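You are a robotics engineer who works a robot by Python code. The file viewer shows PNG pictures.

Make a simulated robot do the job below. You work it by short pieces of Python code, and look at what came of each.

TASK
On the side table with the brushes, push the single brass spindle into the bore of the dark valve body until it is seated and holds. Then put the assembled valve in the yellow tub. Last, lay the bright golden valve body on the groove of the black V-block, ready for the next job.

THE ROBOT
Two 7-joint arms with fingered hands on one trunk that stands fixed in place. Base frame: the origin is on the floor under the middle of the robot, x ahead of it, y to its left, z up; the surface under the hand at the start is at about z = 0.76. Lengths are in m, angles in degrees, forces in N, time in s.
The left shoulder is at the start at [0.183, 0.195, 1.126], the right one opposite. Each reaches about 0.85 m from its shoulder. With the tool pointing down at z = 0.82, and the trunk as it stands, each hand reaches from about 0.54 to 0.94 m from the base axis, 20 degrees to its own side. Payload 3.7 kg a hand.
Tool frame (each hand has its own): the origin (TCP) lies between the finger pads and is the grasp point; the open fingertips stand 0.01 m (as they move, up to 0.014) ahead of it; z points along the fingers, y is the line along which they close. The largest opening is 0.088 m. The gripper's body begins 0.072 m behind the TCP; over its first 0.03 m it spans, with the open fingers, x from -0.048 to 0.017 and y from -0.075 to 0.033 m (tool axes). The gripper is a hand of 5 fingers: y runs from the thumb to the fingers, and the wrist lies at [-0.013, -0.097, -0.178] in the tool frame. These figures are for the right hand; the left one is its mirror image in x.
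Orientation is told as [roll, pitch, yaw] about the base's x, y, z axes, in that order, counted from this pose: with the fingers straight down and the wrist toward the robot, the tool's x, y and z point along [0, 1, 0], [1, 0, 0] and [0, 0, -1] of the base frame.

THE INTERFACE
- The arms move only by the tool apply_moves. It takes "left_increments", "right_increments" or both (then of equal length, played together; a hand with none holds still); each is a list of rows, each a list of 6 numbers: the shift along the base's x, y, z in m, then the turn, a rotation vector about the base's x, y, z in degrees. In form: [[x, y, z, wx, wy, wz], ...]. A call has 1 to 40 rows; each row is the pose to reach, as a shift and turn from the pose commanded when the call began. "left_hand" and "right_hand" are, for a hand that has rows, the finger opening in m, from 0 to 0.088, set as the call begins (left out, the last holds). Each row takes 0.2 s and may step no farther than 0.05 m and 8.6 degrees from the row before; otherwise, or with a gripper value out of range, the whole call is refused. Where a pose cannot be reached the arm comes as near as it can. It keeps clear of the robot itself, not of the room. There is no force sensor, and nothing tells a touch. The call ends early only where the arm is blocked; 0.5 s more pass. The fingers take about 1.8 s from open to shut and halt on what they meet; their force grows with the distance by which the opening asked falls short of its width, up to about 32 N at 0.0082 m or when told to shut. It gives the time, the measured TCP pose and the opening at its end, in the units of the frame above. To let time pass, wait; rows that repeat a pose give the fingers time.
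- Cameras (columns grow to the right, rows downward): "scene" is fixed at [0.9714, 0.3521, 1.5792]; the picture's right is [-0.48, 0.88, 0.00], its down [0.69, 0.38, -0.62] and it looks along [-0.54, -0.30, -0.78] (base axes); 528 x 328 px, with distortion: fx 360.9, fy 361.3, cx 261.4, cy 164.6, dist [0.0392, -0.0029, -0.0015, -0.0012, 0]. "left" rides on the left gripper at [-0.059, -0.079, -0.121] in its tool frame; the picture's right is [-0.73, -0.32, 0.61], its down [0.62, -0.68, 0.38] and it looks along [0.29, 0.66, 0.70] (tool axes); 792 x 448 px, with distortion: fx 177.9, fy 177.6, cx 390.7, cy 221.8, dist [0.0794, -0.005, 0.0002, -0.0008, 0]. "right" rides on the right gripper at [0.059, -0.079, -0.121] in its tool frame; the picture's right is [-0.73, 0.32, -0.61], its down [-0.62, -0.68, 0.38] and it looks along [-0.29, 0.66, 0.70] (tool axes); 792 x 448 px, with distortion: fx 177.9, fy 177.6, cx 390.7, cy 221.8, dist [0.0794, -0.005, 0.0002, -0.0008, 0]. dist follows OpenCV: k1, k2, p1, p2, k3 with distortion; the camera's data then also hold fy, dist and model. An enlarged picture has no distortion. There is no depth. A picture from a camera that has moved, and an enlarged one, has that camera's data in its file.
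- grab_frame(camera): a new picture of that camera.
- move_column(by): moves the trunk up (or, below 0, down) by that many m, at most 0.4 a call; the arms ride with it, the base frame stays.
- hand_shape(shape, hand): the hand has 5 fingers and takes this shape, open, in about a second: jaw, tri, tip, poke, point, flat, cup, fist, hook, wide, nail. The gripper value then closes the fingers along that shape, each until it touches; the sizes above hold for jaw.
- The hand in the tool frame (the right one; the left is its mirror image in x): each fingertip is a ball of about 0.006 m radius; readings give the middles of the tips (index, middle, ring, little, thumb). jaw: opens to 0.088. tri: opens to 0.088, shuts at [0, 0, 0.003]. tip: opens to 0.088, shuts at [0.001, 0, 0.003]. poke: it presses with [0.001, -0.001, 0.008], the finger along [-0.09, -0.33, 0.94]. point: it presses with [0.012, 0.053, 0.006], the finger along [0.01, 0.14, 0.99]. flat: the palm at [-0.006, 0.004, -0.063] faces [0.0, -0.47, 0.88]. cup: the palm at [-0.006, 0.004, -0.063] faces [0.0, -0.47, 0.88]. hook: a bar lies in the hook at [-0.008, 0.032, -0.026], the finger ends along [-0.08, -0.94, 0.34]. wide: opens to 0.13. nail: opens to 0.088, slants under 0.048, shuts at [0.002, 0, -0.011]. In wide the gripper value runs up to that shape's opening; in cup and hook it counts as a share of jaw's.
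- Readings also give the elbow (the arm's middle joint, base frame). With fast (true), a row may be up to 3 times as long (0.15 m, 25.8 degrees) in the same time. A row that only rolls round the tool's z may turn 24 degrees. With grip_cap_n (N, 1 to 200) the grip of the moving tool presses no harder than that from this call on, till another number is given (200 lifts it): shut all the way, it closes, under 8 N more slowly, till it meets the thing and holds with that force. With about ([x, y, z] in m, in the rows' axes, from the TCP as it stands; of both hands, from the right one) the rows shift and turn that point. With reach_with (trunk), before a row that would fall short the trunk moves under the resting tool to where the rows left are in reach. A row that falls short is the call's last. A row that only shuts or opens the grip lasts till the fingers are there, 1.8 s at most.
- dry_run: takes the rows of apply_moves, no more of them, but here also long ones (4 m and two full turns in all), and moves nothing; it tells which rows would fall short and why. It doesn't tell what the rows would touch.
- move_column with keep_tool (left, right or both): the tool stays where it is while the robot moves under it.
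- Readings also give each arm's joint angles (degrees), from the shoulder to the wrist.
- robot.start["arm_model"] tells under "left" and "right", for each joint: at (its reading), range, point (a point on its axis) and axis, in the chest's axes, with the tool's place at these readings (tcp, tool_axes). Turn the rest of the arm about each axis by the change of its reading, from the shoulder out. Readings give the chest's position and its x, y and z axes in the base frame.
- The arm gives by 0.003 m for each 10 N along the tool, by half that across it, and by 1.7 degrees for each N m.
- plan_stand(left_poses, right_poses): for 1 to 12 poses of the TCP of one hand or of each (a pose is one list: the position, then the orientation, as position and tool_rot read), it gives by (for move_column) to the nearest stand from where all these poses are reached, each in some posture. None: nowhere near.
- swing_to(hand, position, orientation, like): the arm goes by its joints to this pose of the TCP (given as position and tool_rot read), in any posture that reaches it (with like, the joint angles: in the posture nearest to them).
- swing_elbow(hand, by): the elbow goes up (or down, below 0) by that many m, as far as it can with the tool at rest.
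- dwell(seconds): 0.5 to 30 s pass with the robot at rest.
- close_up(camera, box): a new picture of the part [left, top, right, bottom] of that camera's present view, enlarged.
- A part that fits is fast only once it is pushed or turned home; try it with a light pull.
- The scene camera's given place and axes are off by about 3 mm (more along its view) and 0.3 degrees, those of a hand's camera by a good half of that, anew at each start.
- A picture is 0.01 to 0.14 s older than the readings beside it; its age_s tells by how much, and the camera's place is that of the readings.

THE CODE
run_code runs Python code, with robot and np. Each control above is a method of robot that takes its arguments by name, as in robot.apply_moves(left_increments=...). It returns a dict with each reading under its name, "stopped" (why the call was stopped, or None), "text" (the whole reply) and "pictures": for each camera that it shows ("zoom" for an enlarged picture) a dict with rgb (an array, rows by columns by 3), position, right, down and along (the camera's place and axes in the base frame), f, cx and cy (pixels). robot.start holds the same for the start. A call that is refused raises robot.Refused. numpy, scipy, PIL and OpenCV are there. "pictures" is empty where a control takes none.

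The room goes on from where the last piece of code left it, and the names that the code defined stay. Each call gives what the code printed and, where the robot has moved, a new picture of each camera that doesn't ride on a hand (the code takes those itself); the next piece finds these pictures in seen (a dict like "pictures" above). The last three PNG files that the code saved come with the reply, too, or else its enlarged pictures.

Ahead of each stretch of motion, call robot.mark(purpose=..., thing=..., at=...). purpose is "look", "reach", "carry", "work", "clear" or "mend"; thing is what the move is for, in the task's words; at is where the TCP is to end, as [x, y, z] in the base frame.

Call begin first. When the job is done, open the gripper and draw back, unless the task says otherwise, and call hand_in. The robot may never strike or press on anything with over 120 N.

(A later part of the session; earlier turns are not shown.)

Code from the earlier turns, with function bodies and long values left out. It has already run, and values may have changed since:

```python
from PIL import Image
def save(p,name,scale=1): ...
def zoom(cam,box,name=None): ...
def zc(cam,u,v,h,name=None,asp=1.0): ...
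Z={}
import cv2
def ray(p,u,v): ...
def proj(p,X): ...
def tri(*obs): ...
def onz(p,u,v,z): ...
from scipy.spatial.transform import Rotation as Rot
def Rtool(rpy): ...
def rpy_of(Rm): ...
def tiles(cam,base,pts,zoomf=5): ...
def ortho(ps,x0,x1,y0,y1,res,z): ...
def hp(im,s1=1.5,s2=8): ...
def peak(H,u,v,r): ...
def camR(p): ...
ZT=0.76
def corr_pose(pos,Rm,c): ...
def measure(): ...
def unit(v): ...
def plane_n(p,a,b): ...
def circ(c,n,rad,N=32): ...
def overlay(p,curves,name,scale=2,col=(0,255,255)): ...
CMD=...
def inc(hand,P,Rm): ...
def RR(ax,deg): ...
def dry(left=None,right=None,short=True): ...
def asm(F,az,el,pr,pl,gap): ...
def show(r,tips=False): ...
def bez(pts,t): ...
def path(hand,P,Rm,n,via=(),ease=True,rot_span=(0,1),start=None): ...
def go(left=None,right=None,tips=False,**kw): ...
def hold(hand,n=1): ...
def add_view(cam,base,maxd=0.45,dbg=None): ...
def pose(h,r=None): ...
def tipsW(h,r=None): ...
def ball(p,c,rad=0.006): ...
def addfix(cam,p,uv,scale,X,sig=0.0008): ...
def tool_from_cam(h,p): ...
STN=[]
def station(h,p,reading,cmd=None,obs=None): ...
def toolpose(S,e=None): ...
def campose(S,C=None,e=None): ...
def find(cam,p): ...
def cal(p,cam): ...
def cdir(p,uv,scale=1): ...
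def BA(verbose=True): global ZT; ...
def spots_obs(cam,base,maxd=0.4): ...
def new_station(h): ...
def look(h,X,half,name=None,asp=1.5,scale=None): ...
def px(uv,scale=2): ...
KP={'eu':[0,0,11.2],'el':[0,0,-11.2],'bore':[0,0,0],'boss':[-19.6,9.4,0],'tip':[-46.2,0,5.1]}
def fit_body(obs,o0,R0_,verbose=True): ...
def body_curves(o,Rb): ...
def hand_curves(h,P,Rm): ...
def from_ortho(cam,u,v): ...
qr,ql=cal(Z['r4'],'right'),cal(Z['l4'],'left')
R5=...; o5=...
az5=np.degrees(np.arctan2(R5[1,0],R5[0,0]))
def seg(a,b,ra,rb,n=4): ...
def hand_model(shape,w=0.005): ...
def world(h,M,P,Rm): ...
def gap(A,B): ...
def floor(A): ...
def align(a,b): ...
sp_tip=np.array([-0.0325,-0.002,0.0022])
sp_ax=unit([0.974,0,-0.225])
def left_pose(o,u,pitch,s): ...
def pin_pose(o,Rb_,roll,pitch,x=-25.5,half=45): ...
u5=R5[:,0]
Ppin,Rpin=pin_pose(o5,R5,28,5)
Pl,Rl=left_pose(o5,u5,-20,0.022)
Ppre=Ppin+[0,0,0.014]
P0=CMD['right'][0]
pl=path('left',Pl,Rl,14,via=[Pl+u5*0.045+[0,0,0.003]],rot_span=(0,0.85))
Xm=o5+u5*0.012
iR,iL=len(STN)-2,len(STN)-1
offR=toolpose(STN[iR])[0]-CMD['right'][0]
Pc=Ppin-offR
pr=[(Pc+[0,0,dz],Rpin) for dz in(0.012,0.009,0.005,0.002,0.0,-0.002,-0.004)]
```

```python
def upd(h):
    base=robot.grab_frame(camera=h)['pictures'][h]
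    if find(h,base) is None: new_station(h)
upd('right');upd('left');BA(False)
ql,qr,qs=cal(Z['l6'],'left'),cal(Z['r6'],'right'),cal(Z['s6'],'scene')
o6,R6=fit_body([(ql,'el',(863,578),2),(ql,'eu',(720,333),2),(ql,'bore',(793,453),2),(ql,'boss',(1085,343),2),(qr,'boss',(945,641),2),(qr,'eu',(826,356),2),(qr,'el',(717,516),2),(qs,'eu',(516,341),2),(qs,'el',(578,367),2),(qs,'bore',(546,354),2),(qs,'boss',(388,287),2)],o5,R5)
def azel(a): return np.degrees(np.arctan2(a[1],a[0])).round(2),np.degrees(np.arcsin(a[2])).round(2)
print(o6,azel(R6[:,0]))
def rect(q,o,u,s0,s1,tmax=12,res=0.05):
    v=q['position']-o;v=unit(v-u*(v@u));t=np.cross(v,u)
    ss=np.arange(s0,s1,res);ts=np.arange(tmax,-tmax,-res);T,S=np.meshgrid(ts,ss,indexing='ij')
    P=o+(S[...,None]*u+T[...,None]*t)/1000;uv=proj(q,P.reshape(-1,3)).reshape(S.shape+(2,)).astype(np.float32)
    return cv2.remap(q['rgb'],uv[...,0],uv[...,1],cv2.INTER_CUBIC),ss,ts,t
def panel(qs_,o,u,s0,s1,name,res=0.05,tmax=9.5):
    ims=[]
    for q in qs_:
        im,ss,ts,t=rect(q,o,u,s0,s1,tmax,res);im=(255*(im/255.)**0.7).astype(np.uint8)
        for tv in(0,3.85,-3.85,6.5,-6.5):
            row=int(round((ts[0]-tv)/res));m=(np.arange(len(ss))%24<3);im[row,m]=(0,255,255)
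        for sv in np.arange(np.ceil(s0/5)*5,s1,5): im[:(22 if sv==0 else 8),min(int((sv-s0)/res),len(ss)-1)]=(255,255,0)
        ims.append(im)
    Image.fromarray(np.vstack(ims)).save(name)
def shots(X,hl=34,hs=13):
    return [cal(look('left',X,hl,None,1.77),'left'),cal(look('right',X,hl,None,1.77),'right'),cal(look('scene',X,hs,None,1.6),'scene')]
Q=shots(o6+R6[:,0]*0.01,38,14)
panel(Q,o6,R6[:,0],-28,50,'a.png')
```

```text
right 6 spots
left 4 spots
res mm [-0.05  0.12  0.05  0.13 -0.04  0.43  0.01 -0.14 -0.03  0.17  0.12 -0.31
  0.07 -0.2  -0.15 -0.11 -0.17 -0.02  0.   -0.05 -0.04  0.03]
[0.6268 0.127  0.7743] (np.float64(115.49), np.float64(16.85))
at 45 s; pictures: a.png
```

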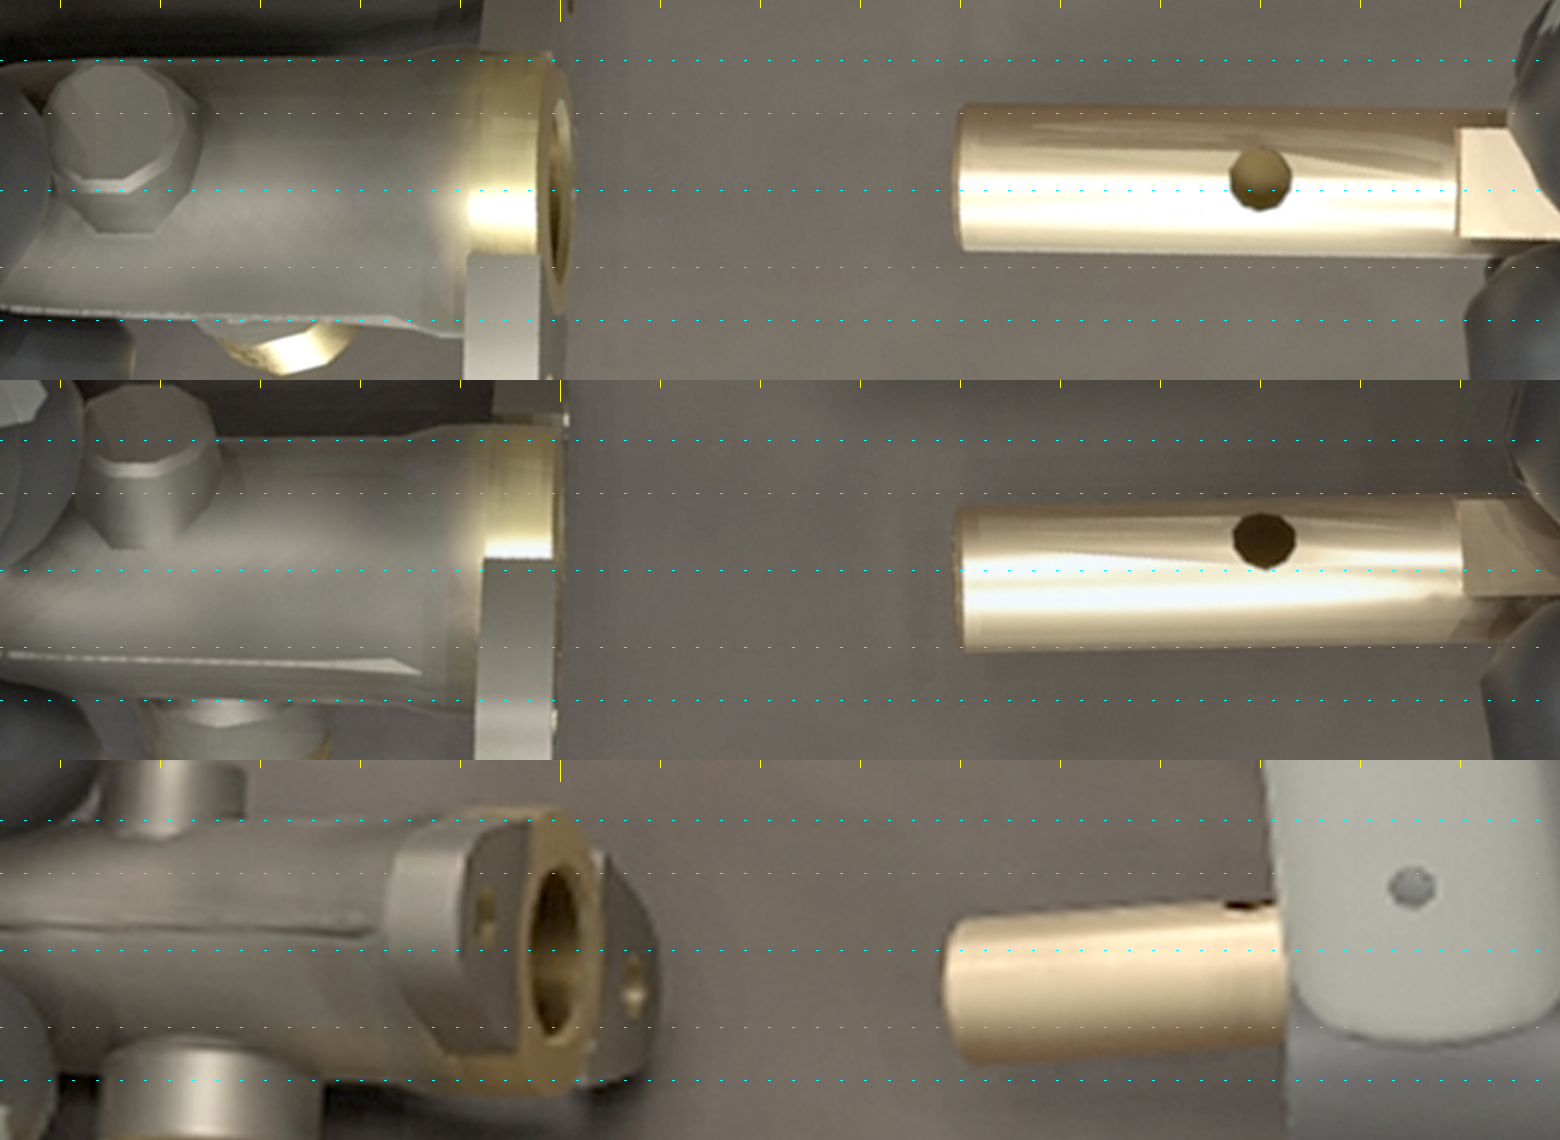

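```python
from scipy.ndimage import gaussian_filter1d
def sp_edges(q,o,u,s,t0,r=3.65,w=0.8,res=0.025):
    im,ss,ts,t=rect(q,o,u,s-w,s+w,9,res);pr=im.astype(float).mean(1);pr=np.log(pr+10)
    f=np.c_[pr.mean(1)*0.6,(pr[:,0]-pr[:,2])*2.5];out=[]
    for sg in(1,-1):
        tt=ts*sg;te=t0*sg+r
        bg=np.median(f[(tt>te+0.7)&(tt<te+1.2)],0);d=np.linalg.norm(f-bg,axis=1)
        idx=np.argsort(-tt);idx=idx[(tt[idx]<te+0.7)&(tt[idx]>te-1.2)]
        i0=np.argmax(d[idx]>0.16);lvl=d[idx][min(i0+9,len(idx)-1)]/2;i=np.argmax(d[idx]>lvl)
        out.append(ts[idx[i]])
    return (out[0]+out[1])/2,out[0]-out[1],t
def sp_fit(Q,o,u,specs,bias=(0,0,0),verbose=True):
    e1=unit(np.cross([0,0,1],u));e2=np.cross(u,e1);A=[];b=[]
    for k,(q,sp) in enumerate(zip(Q,specs)):
        for s,t0 in sp:
            c,wd,t=sp_edges(q,o,u,s,t0);c-=bias[k]
            if verbose: print(k,s,round(c,2),round(wd,2),end=' | ')
            if abs(wd-7.3)<0.45: A.append([t@e1,t@e2,s*(t@e1),s*(t@e2)]);b.append(c)
        if verbose and sp: print()
    A=np.array(A);x=np.linalg.lstsq(A,np.array(b),rcond=None)[0]
    if verbose: print('res',(A@x-b).round(2),'offset at face (side,up) mm',x[:2].round(2),'slope deg',np.degrees(x[2:]).round(2))
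    return o+(x[0]*e1+x[1]*e2)/1000,unit(u+x[2]*e1+x[3]*e2)
u6=R6[:,0]
specs=[[(s,0.65-(s-20.5)*0.013) for s in(22,26,30,39,43)],[(s,-0.48+(s-20.5)*0.022) for s in(22,26,30,39,43)],[(s,-2.08+(s-21)*0.059) for s in(22.5,25,28,31)]]
c0,ax=sp_fit(Q,o6,u6,specs)
tipW=c0+ax*0.0199
P,Rm=CMD['left'];print('tip in commanded tool',Rm.T@(tipW-P)*1000,Rm.T@ax)
def aim(tipW,ax,o,u,s):
    P,Rm=CMD['left'];D=align(ax,u);return o+u*s+D@(P-tipW),D@Rm
Pn,Rn=aim(tipW,ax,o6,u6,0.002);print(Pn,rpy_of(Rn))
```

```text
0 22 0.65 7.4 | 0 26 0.61 7.43 | 0 30 0.55 7.45 | 0 39 0.45 7.5 | 0 43 0.39 7.48 | 
1 22 -0.43 7.55 | 1 26 -0.35 7.65 | 1 30 -0.28 7.65 | 1 39 -0.05 7.7 | 1 43 0.05 7.7 | 
2 22.5 -1.94 7.73 | 2 25 -1.79 7.83 | 2 28 -1.5 7.85 | 2 31 -1.34 7.78 | 
res [-0.01 -0.02 -0.01 -0.01  0.01  0.01  0.02  0.03 -0.   -0.01 -0.02] offset at face (side,up) mm [-2.31 -2.96] slope deg [2.68 2.96]
tip in commanded tool [-32.1782  -0.6355   5.2698] [ 0.9552 -0.0269 -0.2949]
[0.6149 0.1588 0.7807] [  1.2267 -18.7325  17.8816]
at 45 s; pictures: none, as the robot has not moved
```

```python
robot.mark(purpose='carry',thing='brass spindle',at=[float(x) for x in Pn])
pl=path('left',Pn,Rn,6,via=[Pn+u6*0.008],rot_span=(0,0.8))
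pr=path('right',CMD['right'][0]-[0,0,0.0015],Rpin,3)
print(gap(world('right',hand_model('tip'),*pr[-1]),world('left',hand_model('nail',0.002),Pn-u6*0.028,Rn)))
r=go(pl,pr,True)
upd('right');upd('left');BA(False)
Q=shots(o6+u6*0.003,36,13)
panel(Q,o6,u6,-28,36,'a.png',0.042)
```

```text
(23, 31, 31)
t 47.2 stopped None
left [0.6144, 0.1591, 0.782] [1.5, -18.8, 17.9] w 0.0013 err mm [-0.5  0.3  1.3] j [38.1, 28.2, -37.9, 122.2, -19.3, -85.1, 59.3]
  tips [[-0.0026, 0.0045, -0.0108], [0.0067, -0.0017, -0.0474], [0.0217, -0.0047, -0.054], [0.0311, -0.0055, -0.0583], [-0.0002, -0.0087, -0.0111]]
right [0.6403, 0.0982, 0.7753] [27.8, 4.5, 26.4] w 0.0064 err mm [-0.1 -1.2  2.5] j [105.4, 20.5, -108.3, 89.6, -117.9, 28.4, -111.1]
  tips [[0.0007, 0.007, 0.0016], [-0.0076, -0.0028, -0.0466], [-0.0214, -0.0034, -0.0519], [-0.0309, -0.0059, -0.0571], [0.0005, -0.0076, 0.0021]]
right 6 spots
left 5 spots
at 47 s; pictures: scene, a.png
```

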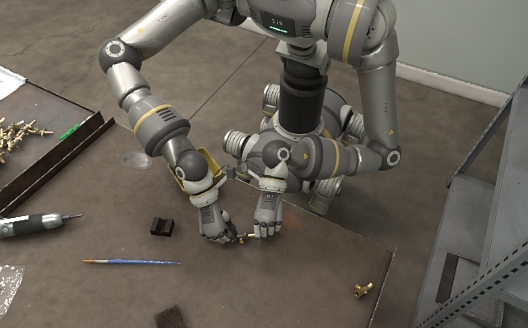

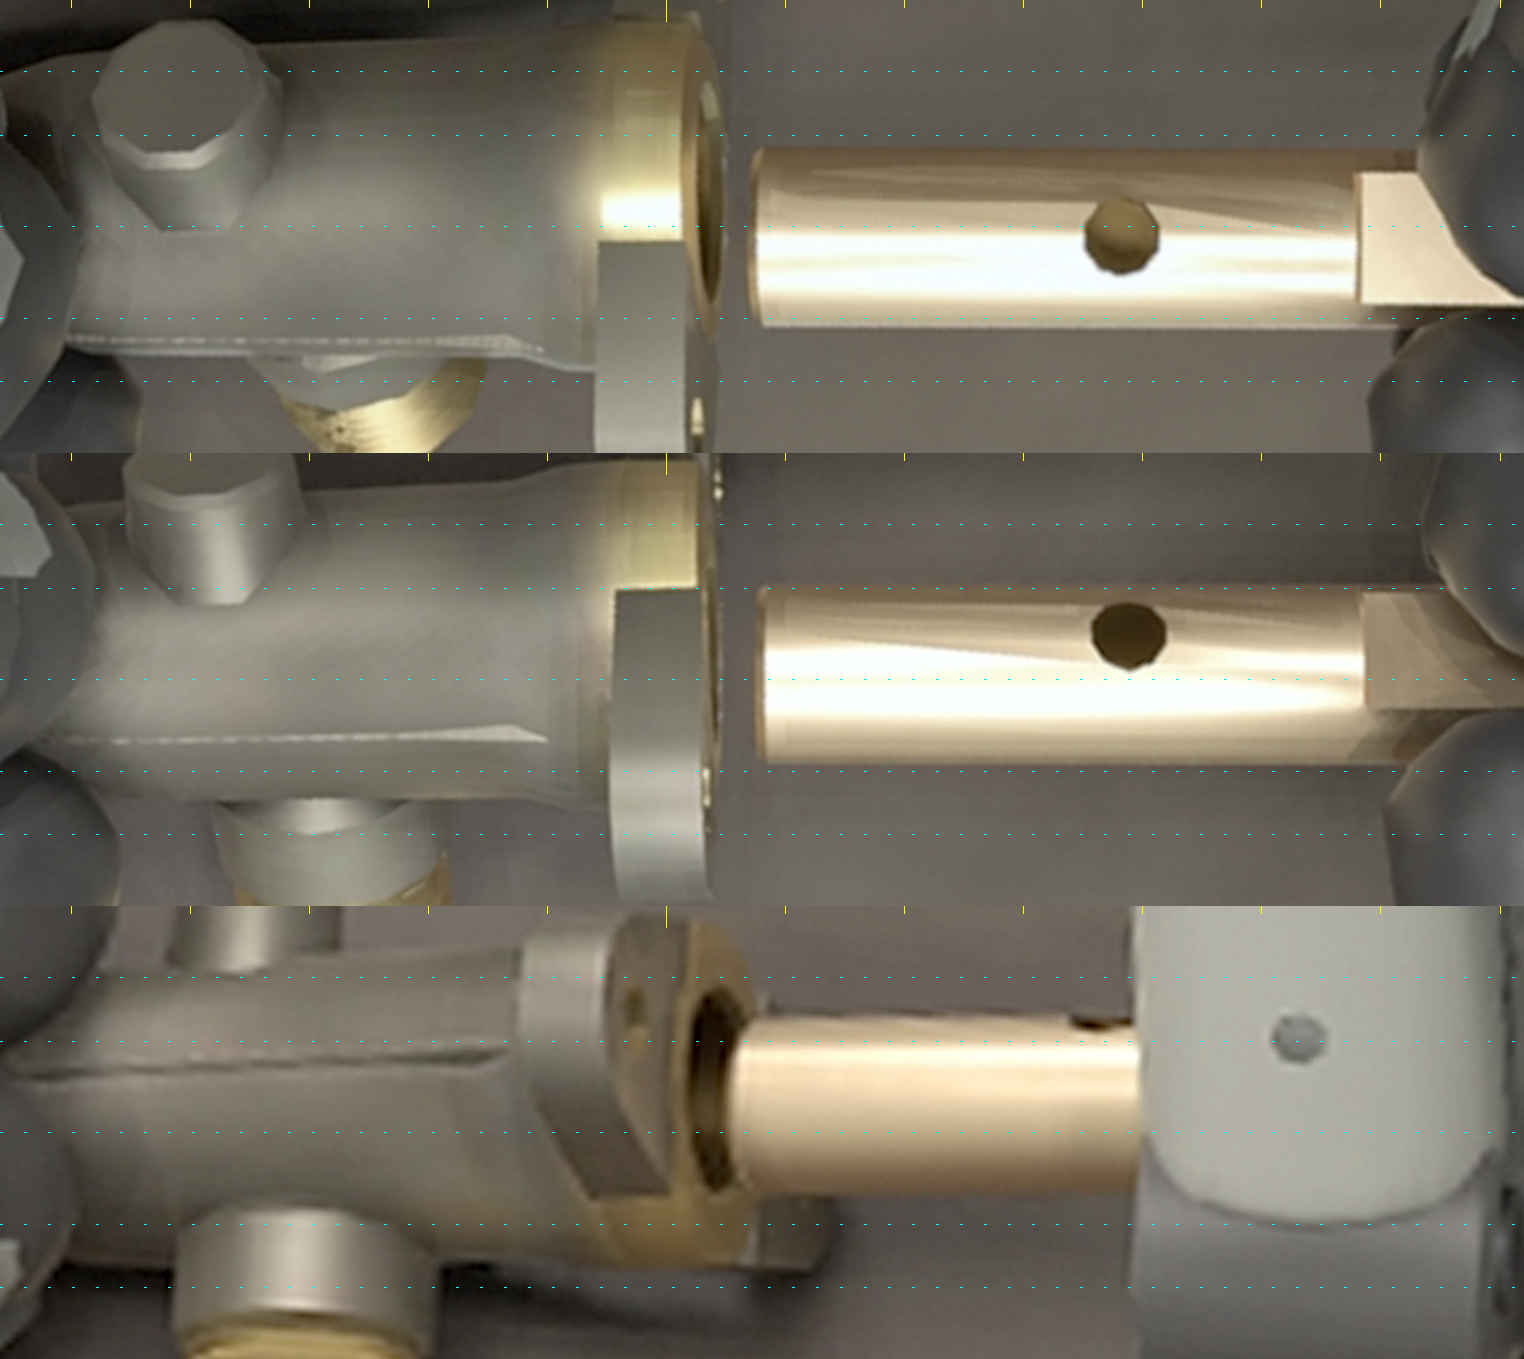

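```python
def refit(Q,o,u,s,ts_,slopes):
    e1=unit(np.cross([0,0,1],u));e2=np.cross(u,e1);T=np.array([rect(q,o,u,0,1,1,0.5)[3] for q in Q]);A=np.c_[T@e1,T@e2]
    a=np.linalg.lstsq(A,np.array(ts_),rcond=None)[0];b=np.linalg.lstsq(A,np.array(slopes),rcond=None)[0]
    print('A',A.round(2).tolist(),'off',a.round(2),'res',(A@a-ts_).round(2),'slope',np.degrees(b).round(2),'res',np.degrees(A@b-slopes).round(2))
    return o+(u*s+a[0]*e1+a[1]*e2)/1000,unit(u+b[0]*e1+b[1]*e2)
o7,u7=refit(Q,o6,u6,1.85,[1.5,2.03,1.76],[0.021,0.035,0.042]);print(o7,azel(u7))
Q=shots(o7-u7*0.002,28,11)
panel(Q,o7,u7,-27,24,'a.png',0.034,8.5)
```

```text
A [[0.63, -0.78], [0.91, -0.41], [0.88, 0.48]] off [ 2.12 -0.22] res [ 0. -0.  0.] slope [2.46 0.48] res [-0.03  0.04 -0.02]
[0.6241 0.1277 0.7746] (np.float64(118.07), np.float64(17.31))
at 47 s; pictures: a.png
```

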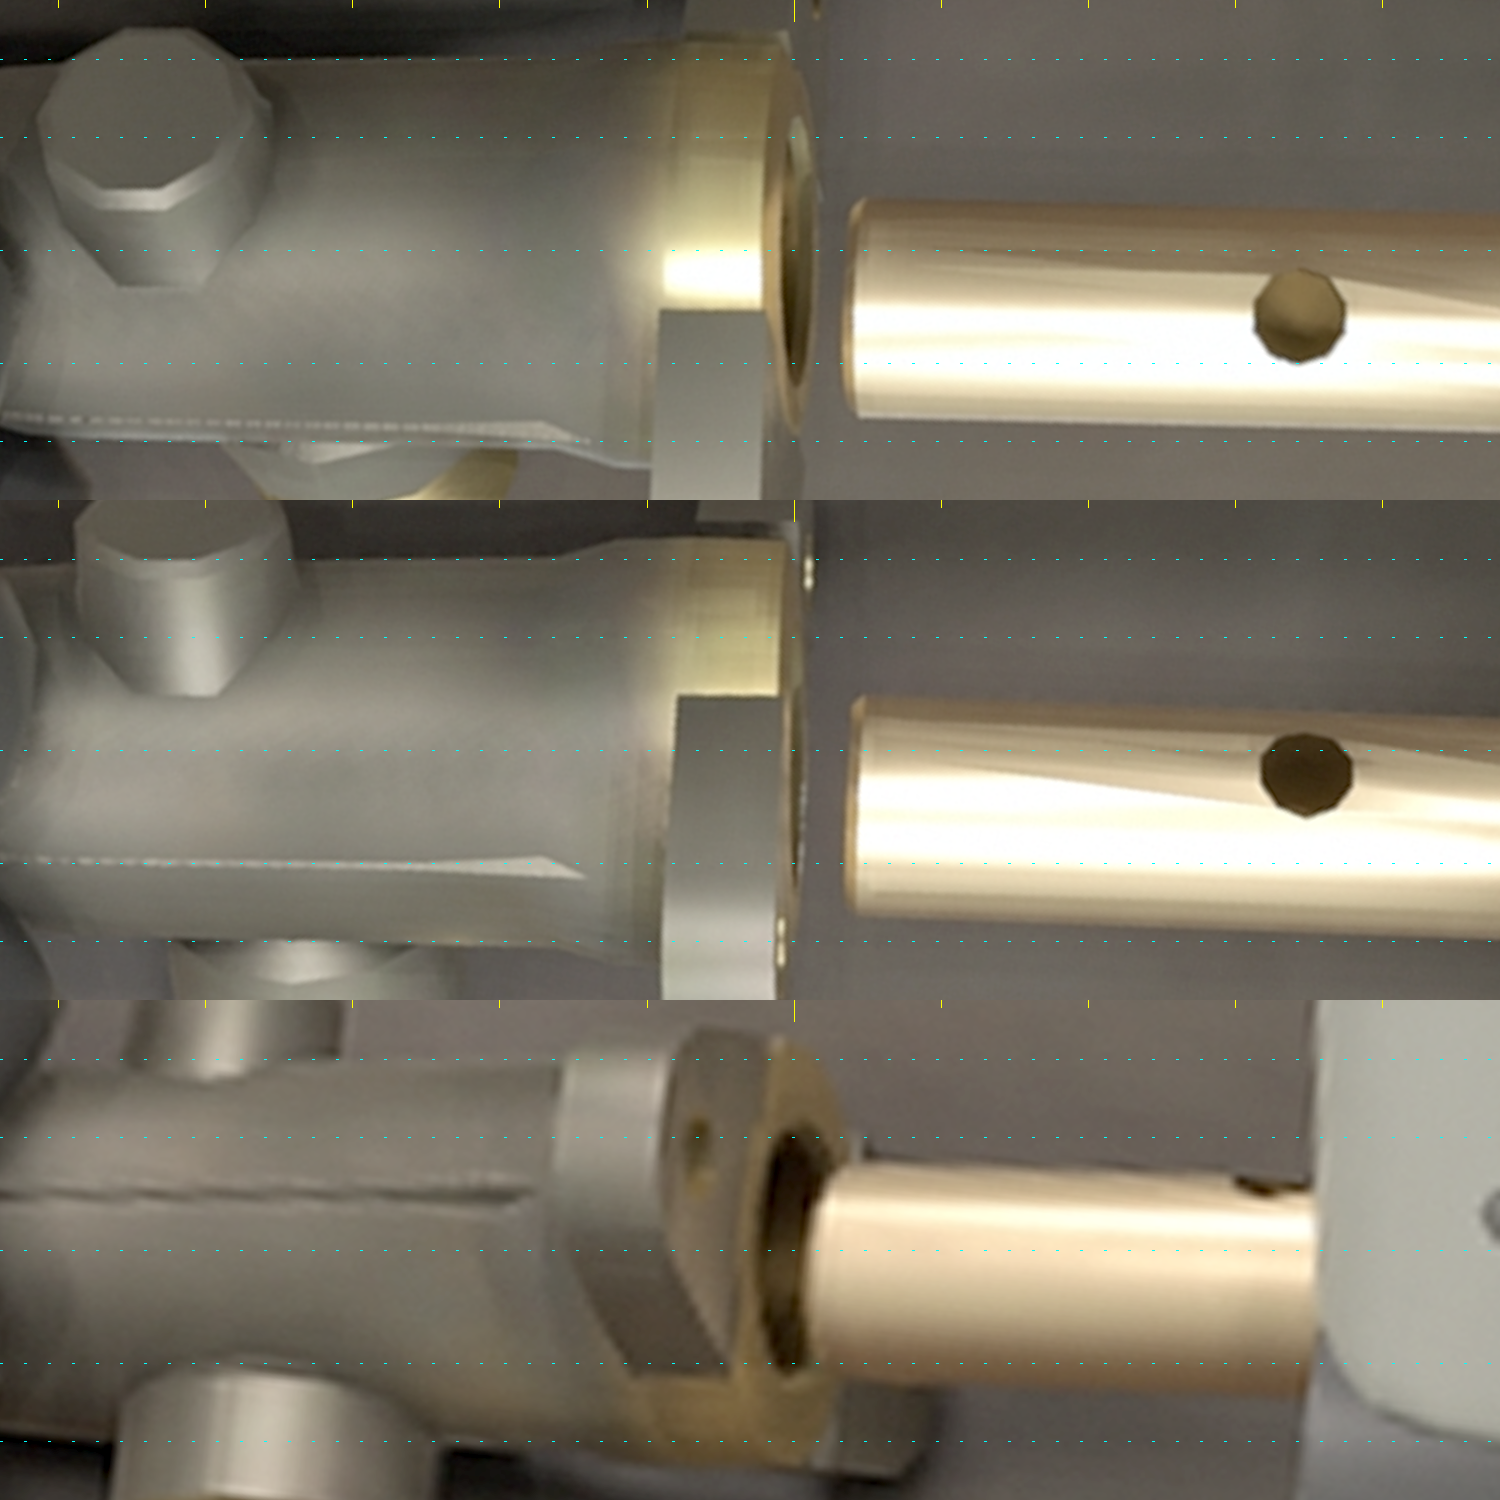

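```python
tipW,ax=refit(Q,o7,u7,1.9,[-1.95,-1.85,-0.71],[-0.0237,-0.037,-0.041])
Pn,Rn=aim(tipW,ax,o7,u7,0.0009);print(Pn,rpy_of(Rn),(Pn-CMD['left'][0])*1000)
robot.mark(purpose='work',thing='brass spindle',at=[float(x) for x in Pn])
r=go(path('left',Pn,Rn,3),None,True)
upd('right');upd('left');BA(False)
Q=shots(o7-u7*0.002,28,11)
panel(Q,o7,u7,-27,24,'a.png',0.034,8.5)
```

```text
A [[0.63, -0.78], [0.91, -0.41], [0.88, 0.48]] off [-1.49  1.28] res [ 0.02 -0.03  0.01] slope [-2.5 -0.3] res [ 0.03 -0.03  0.02]
[0.6126 0.1571 0.7794] [  1.6605 -19.4183  20.1205] [-2.2813 -1.6888 -1.3022]
t 48.1 stopped None
left [0.6129, 0.1581, 0.7794] [1.6, -19.3, 20.1] w 0.0013 err mm [ 0.3  1.  -0. ] j [37.7, 26.8, -38.4, 121.8, -22.2, -86.7, 60.5]
  tips [[-0.0026, 0.0045, -0.0108], [0.0067, -0.0017, -0.0474], [0.0217, -0.0047, -0.054], [0.0311, -0.0055, -0.0583], [-0.0013, -0.0091, -0.0117]]
right [0.6403, 0.0982, 0.7754] [27.8, 4.5, 26.4] w 0.0064 err mm [-0.1 -1.2  2.6] j [105.4, 20.5, -108.3, 89.6, -117.9, 28.4, -111.1]
  tips [[0.0007, 0.007, 0.0016], [-0.0071, -0.0024, -0.0464], [-0.0212, -0.004, -0.053], [-0.0311, -0.0052, -0.0581], [0.0005, -0.0076, 0.0021]]
left 5 spots
at 48 s; pictures: scene, a.png
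```

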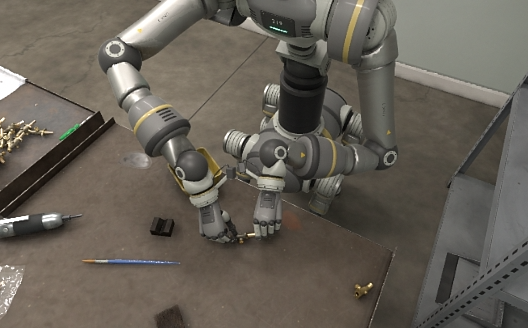

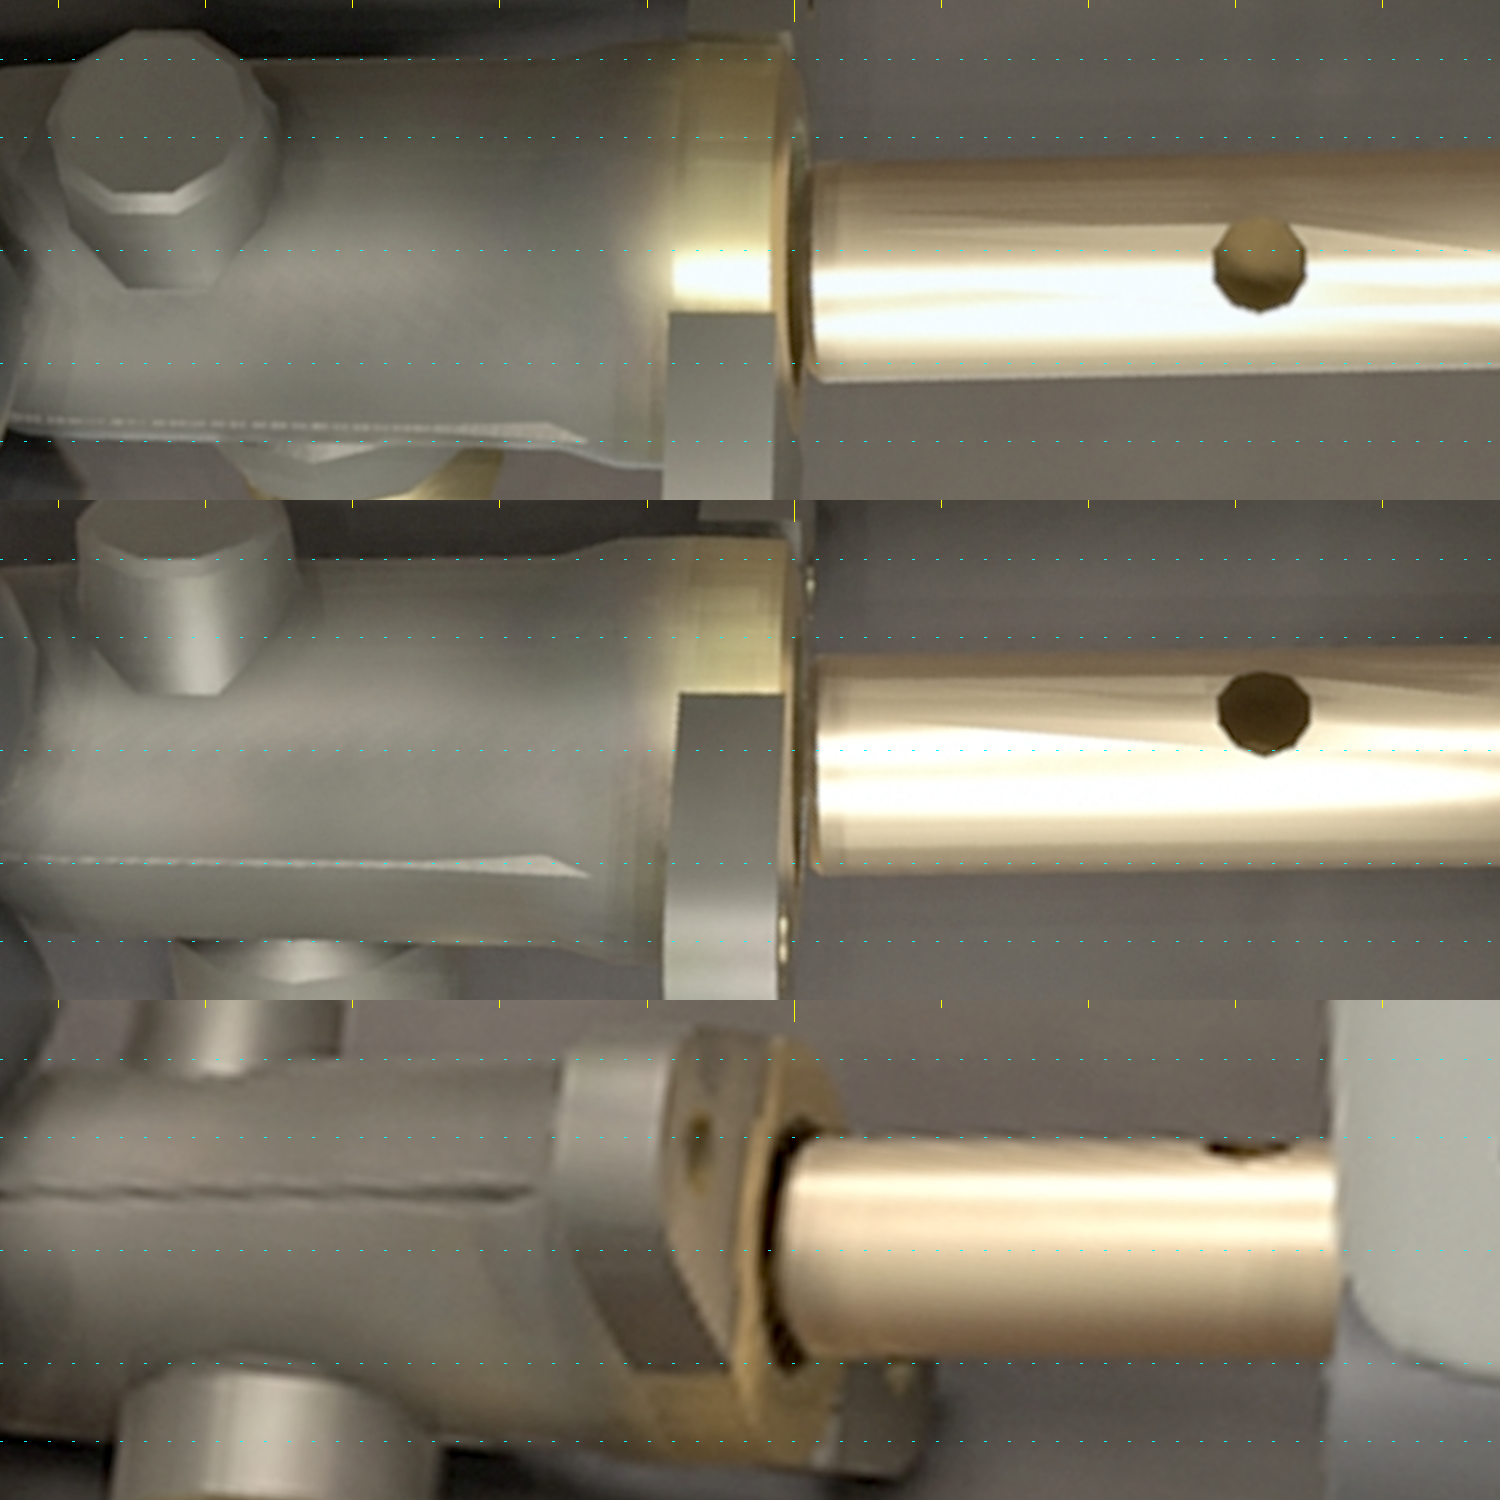

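```python
tipW,ax=refit(Q,o7,u7,0.55,[-0.66,-0.54,-0.02],[0.018,0.015,0.0])
Pn,Rn=aim(tipW,ax,o7,u7,0.0005);print(Pn,rpy_of(Rn),(Pn-CMD['left'][0])*1000)
r=go(path('left',Pn,Rn,2),None,True)
upd('right');upd('left');BA(False)
Q=shots(o7-u7*0.002,28,11)
panel(Q,o7,u7,-27,24,'a.png',0.034,8.5)
```

```text
A [[0.61, -0.79], [0.91, -0.41], [0.88, 0.48]] off [-0.33  0.57] res [ 0. -0.  0.] slope [ 0.51 -0.92] res [ 0.01 -0.01  0.01]
[0.6126 0.1571 0.7794] [  2.6062 -19.1339  19.3211] [-0.0641 -0.0073 -0.0736]
t 48.8 stopped None
left [0.613, 0.1578, 0.7795] [2.5, -19.4, 19.4] w 0.0017 err mm [0.4 0.7 0.1] j [38.5, 27.4, -39.4, 121.5, -22.0, -87.0, 60.4]
  tips [[-0.0026, 0.0045, -0.0108], [0.0067, -0.0017, -0.0474], [0.0217, -0.0047, -0.054], [0.0311, -0.0055, -0.0583], [-0.0018, -0.009, -0.0119]]
right [0.6403, 0.0982, 0.7754] [27.8, 4.5, 26.4] w 0.0064 err mm [-0.1 -1.2  2.6] j [105.4, 20.5, -108.3, 89.5, -117.9, 28.4, -111.1]
  tips [[0.0007, 0.007, 0.0016], [-0.0071, -0.0024, -0.0464], [-0.0212, -0.004, -0.053], [-0.0311, -0.0052, -0.0581], [0.0005, -0.0076, 0.0021]]
right 6 spots
left 5 spots
at 49 s; pictures: scene, a.png
```

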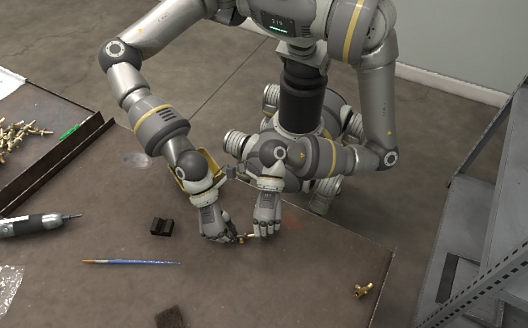

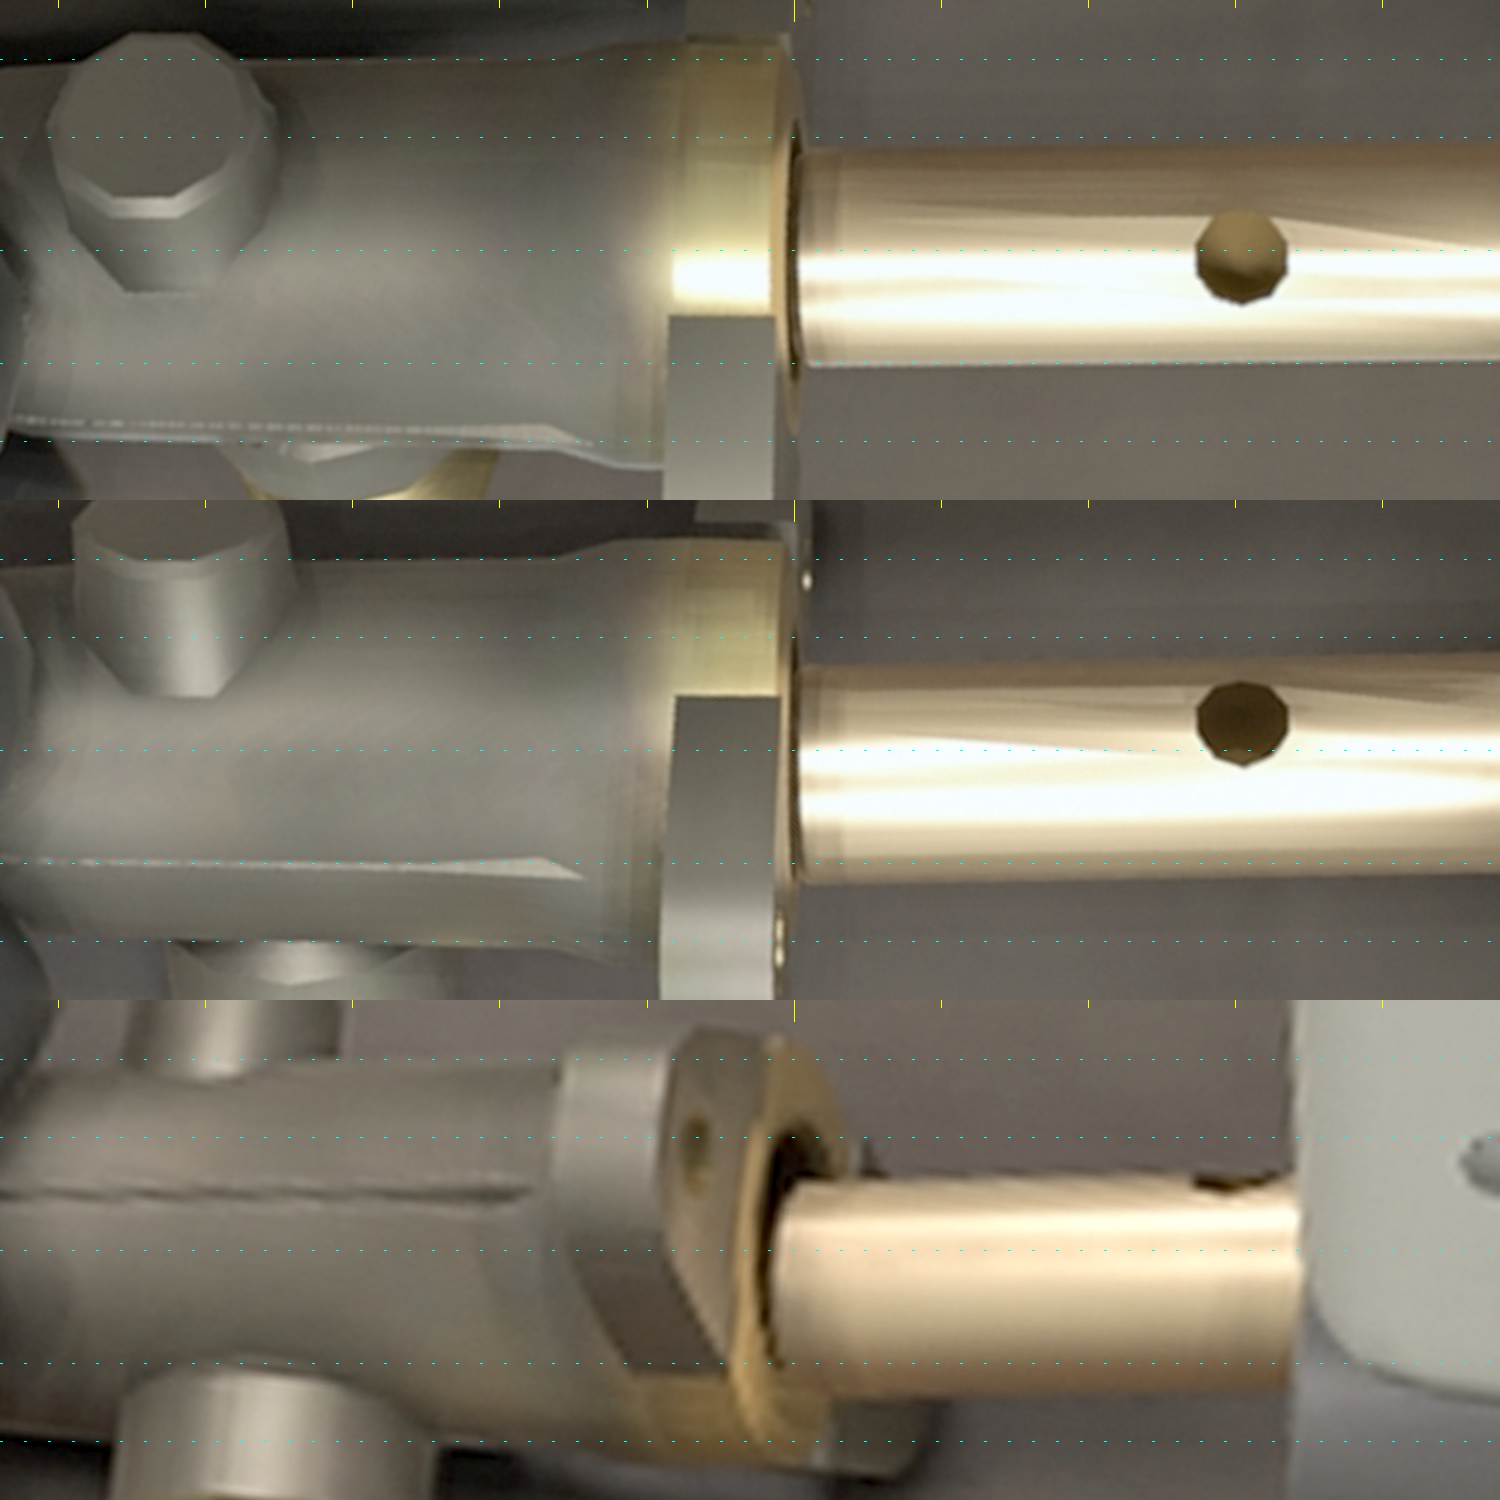

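```python
tipW,ax=refit(Q,o7,u7,0.05,[-0.16,-0.84,-1.49],[0.013,0.019,0.015])
d=o7+u7*0.0004-tipW;print(d*1000)
r=go([(CMD['left'][0]+d,CMD['left'][1])],None,True)
def check(name='a.png'):
    global Q
    upd('right');upd('left');BA(False)
    Q=shots(o7-u7*0.002,28,11);panel(Q,o7,u7,-27,24,name,0.034,8.5)
check()
```

```text
A [[0.61, -0.79], [0.91, -0.41], [0.88, 0.48]] off [-1.27 -0.78] res [ 0. -0.  0.] slope [ 1.08 -0.15] res [ 0.03 -0.04  0.02]
[-1.1719 -0.5076  0.8444]
t 49.2 stopped None
left [0.6125, 0.1576, 0.7809] [2.5, -19.5, 19.2] w 0.0017 err mm [1.1 1.  0.7] j [38.5, 27.4, -39.4, 121.8, -21.9, -87.2, 60.3]
  tips [[-0.0026, 0.0045, -0.0108], [0.0067, -0.0017, -0.0474], [0.0217, -0.0047, -0.054], [0.0311, -0.0055, -0.0583], [-0.0018, -0.009, -0.0119]]
right [0.6403, 0.0982, 0.7754] [27.8, 4.5, 26.4] w 0.0064 err mm [-0.1 -1.2  2.6] j [105.4, 20.5, -108.3, 89.5, -117.9, 28.4, -111.1]
  tips [[0.0007, 0.007, 0.0016], [-0.0071, -0.0024, -0.0464], [-0.0212, -0.004, -0.053], [-0.0311, -0.0052, -0.0581], [0.0005, -0.0076, 0.0021]]
left 5 spots
at 49 s; pictures: scene, a.png
```

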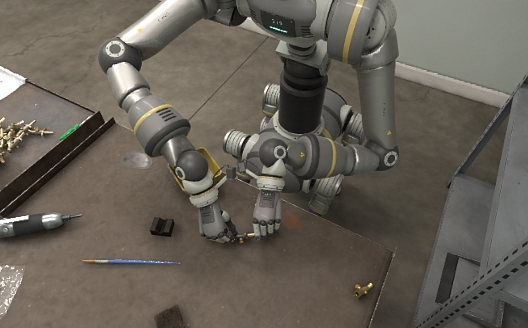

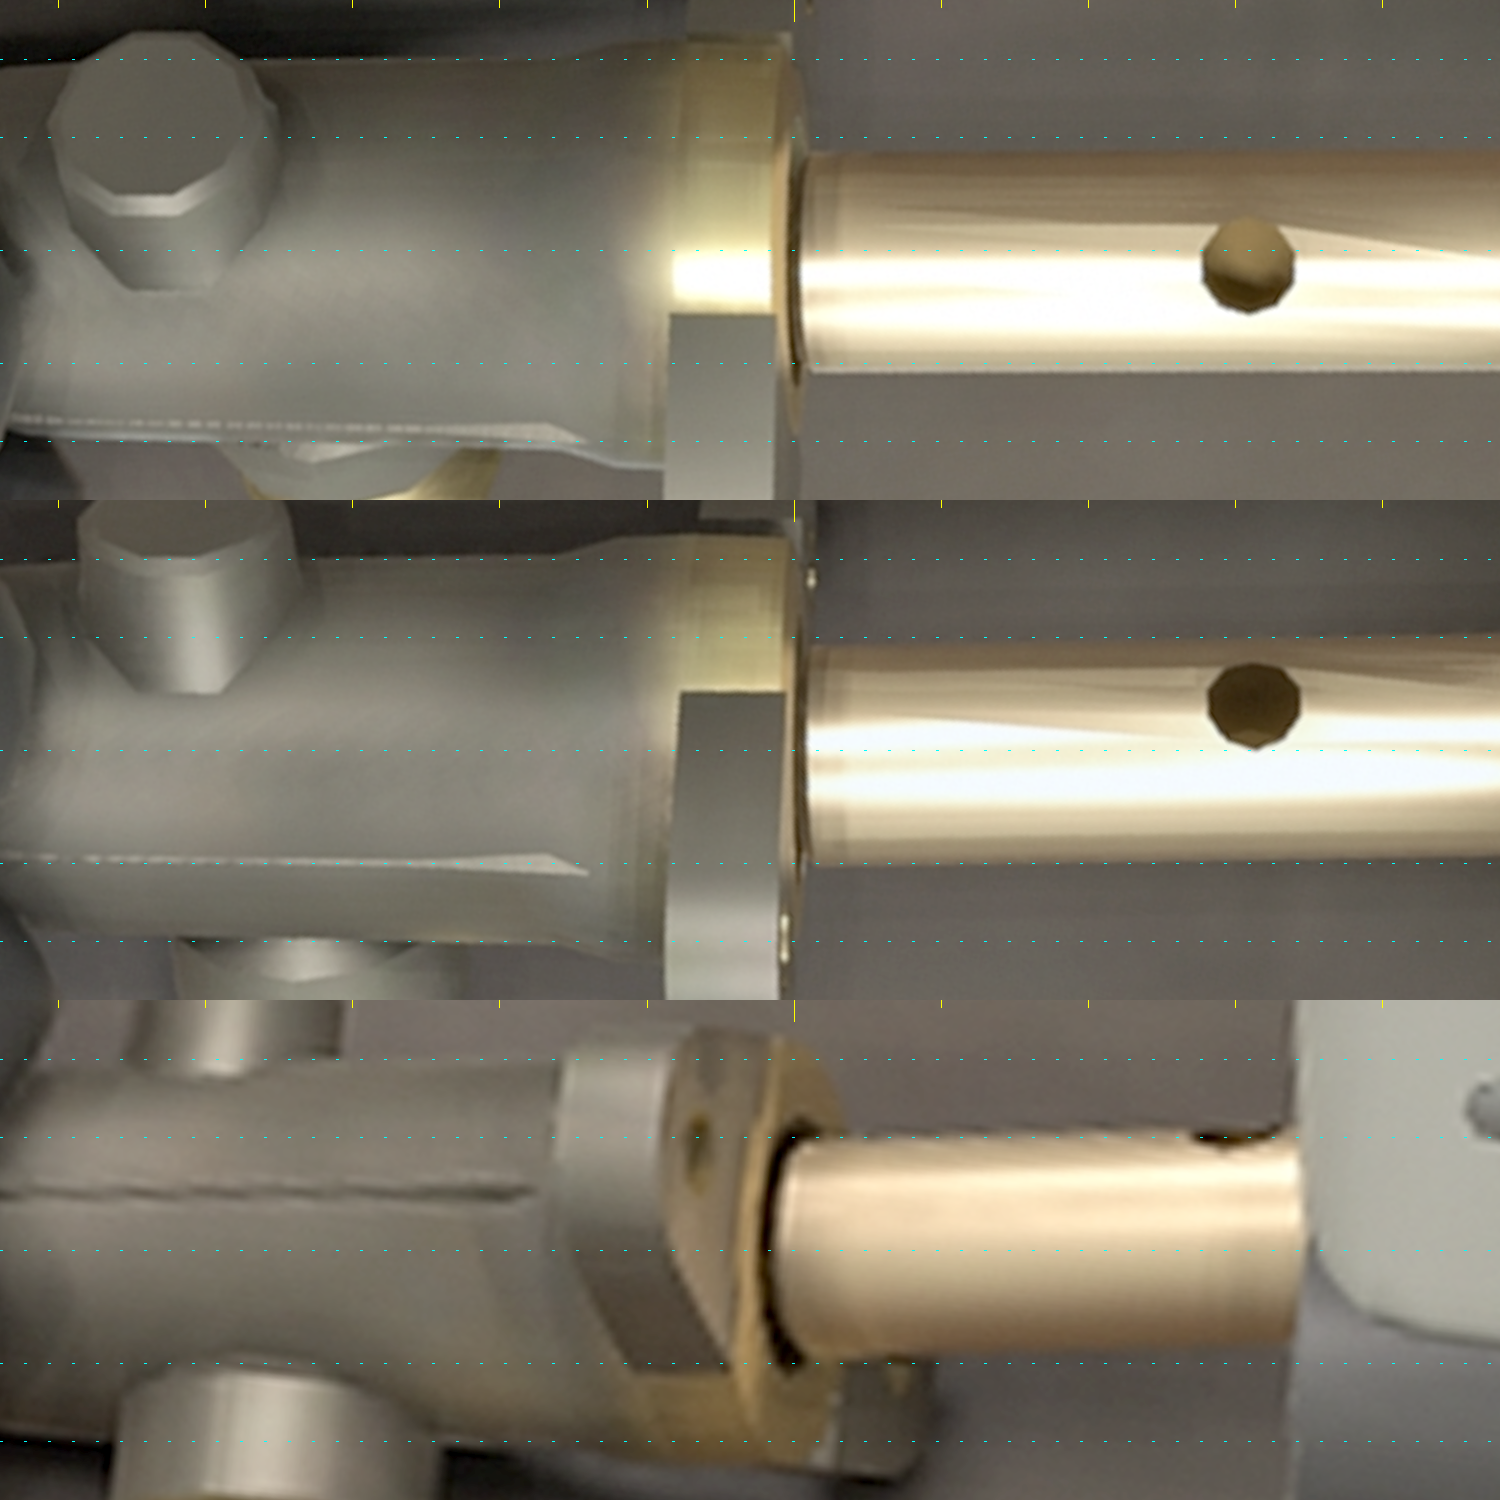

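```python
e1=unit(np.cross([0,0,1],u7));e2=np.cross(u7,e1)
P0,Rn=CMD['left'];d=(0.2*e1-0.28*e2)/1000
robot.mark(purpose='work',thing='brass spindle',at=[float(x) for x in P0+d-u7*0.005])
r=go([(P0+d-u7*s/1000,Rn) for s in(0.4,1.2,2.3,3.6,5.0)],None,True)
check()
```

```text
t 50.6 stopped None
left [0.6136, 0.1538, 0.7783] [2.5, -19.4, 19.3] w 0.0017 err mm [ 0.2  1.4 -0.2] j [38.7, 26.7, -39.8, 121.1, -22.4, -87.2, 60.4]
  tips [[-0.0026, 0.0045, -0.0108], [0.0067, -0.0017, -0.0474], [0.0217, -0.0047, -0.054], [0.0311, -0.0055, -0.0583], [-0.0018, -0.009, -0.0119]]
right [0.6403, 0.0982, 0.7754] [27.8, 4.5, 26.4] w 0.0064 err mm [-0.1 -1.2  2.6] j [105.4, 20.5, -108.3, 89.5, -117.9, 28.4, -111.1]
  tips [[0.0007, 0.007, 0.0016], [-0.0071, -0.0024, -0.0464], [-0.0212, -0.004, -0.053], [-0.0311, -0.0052, -0.0581], [0.0005, -0.0076, 0.0021]]
left 5 spots
at 51 s; pictures: scene, a.png
```

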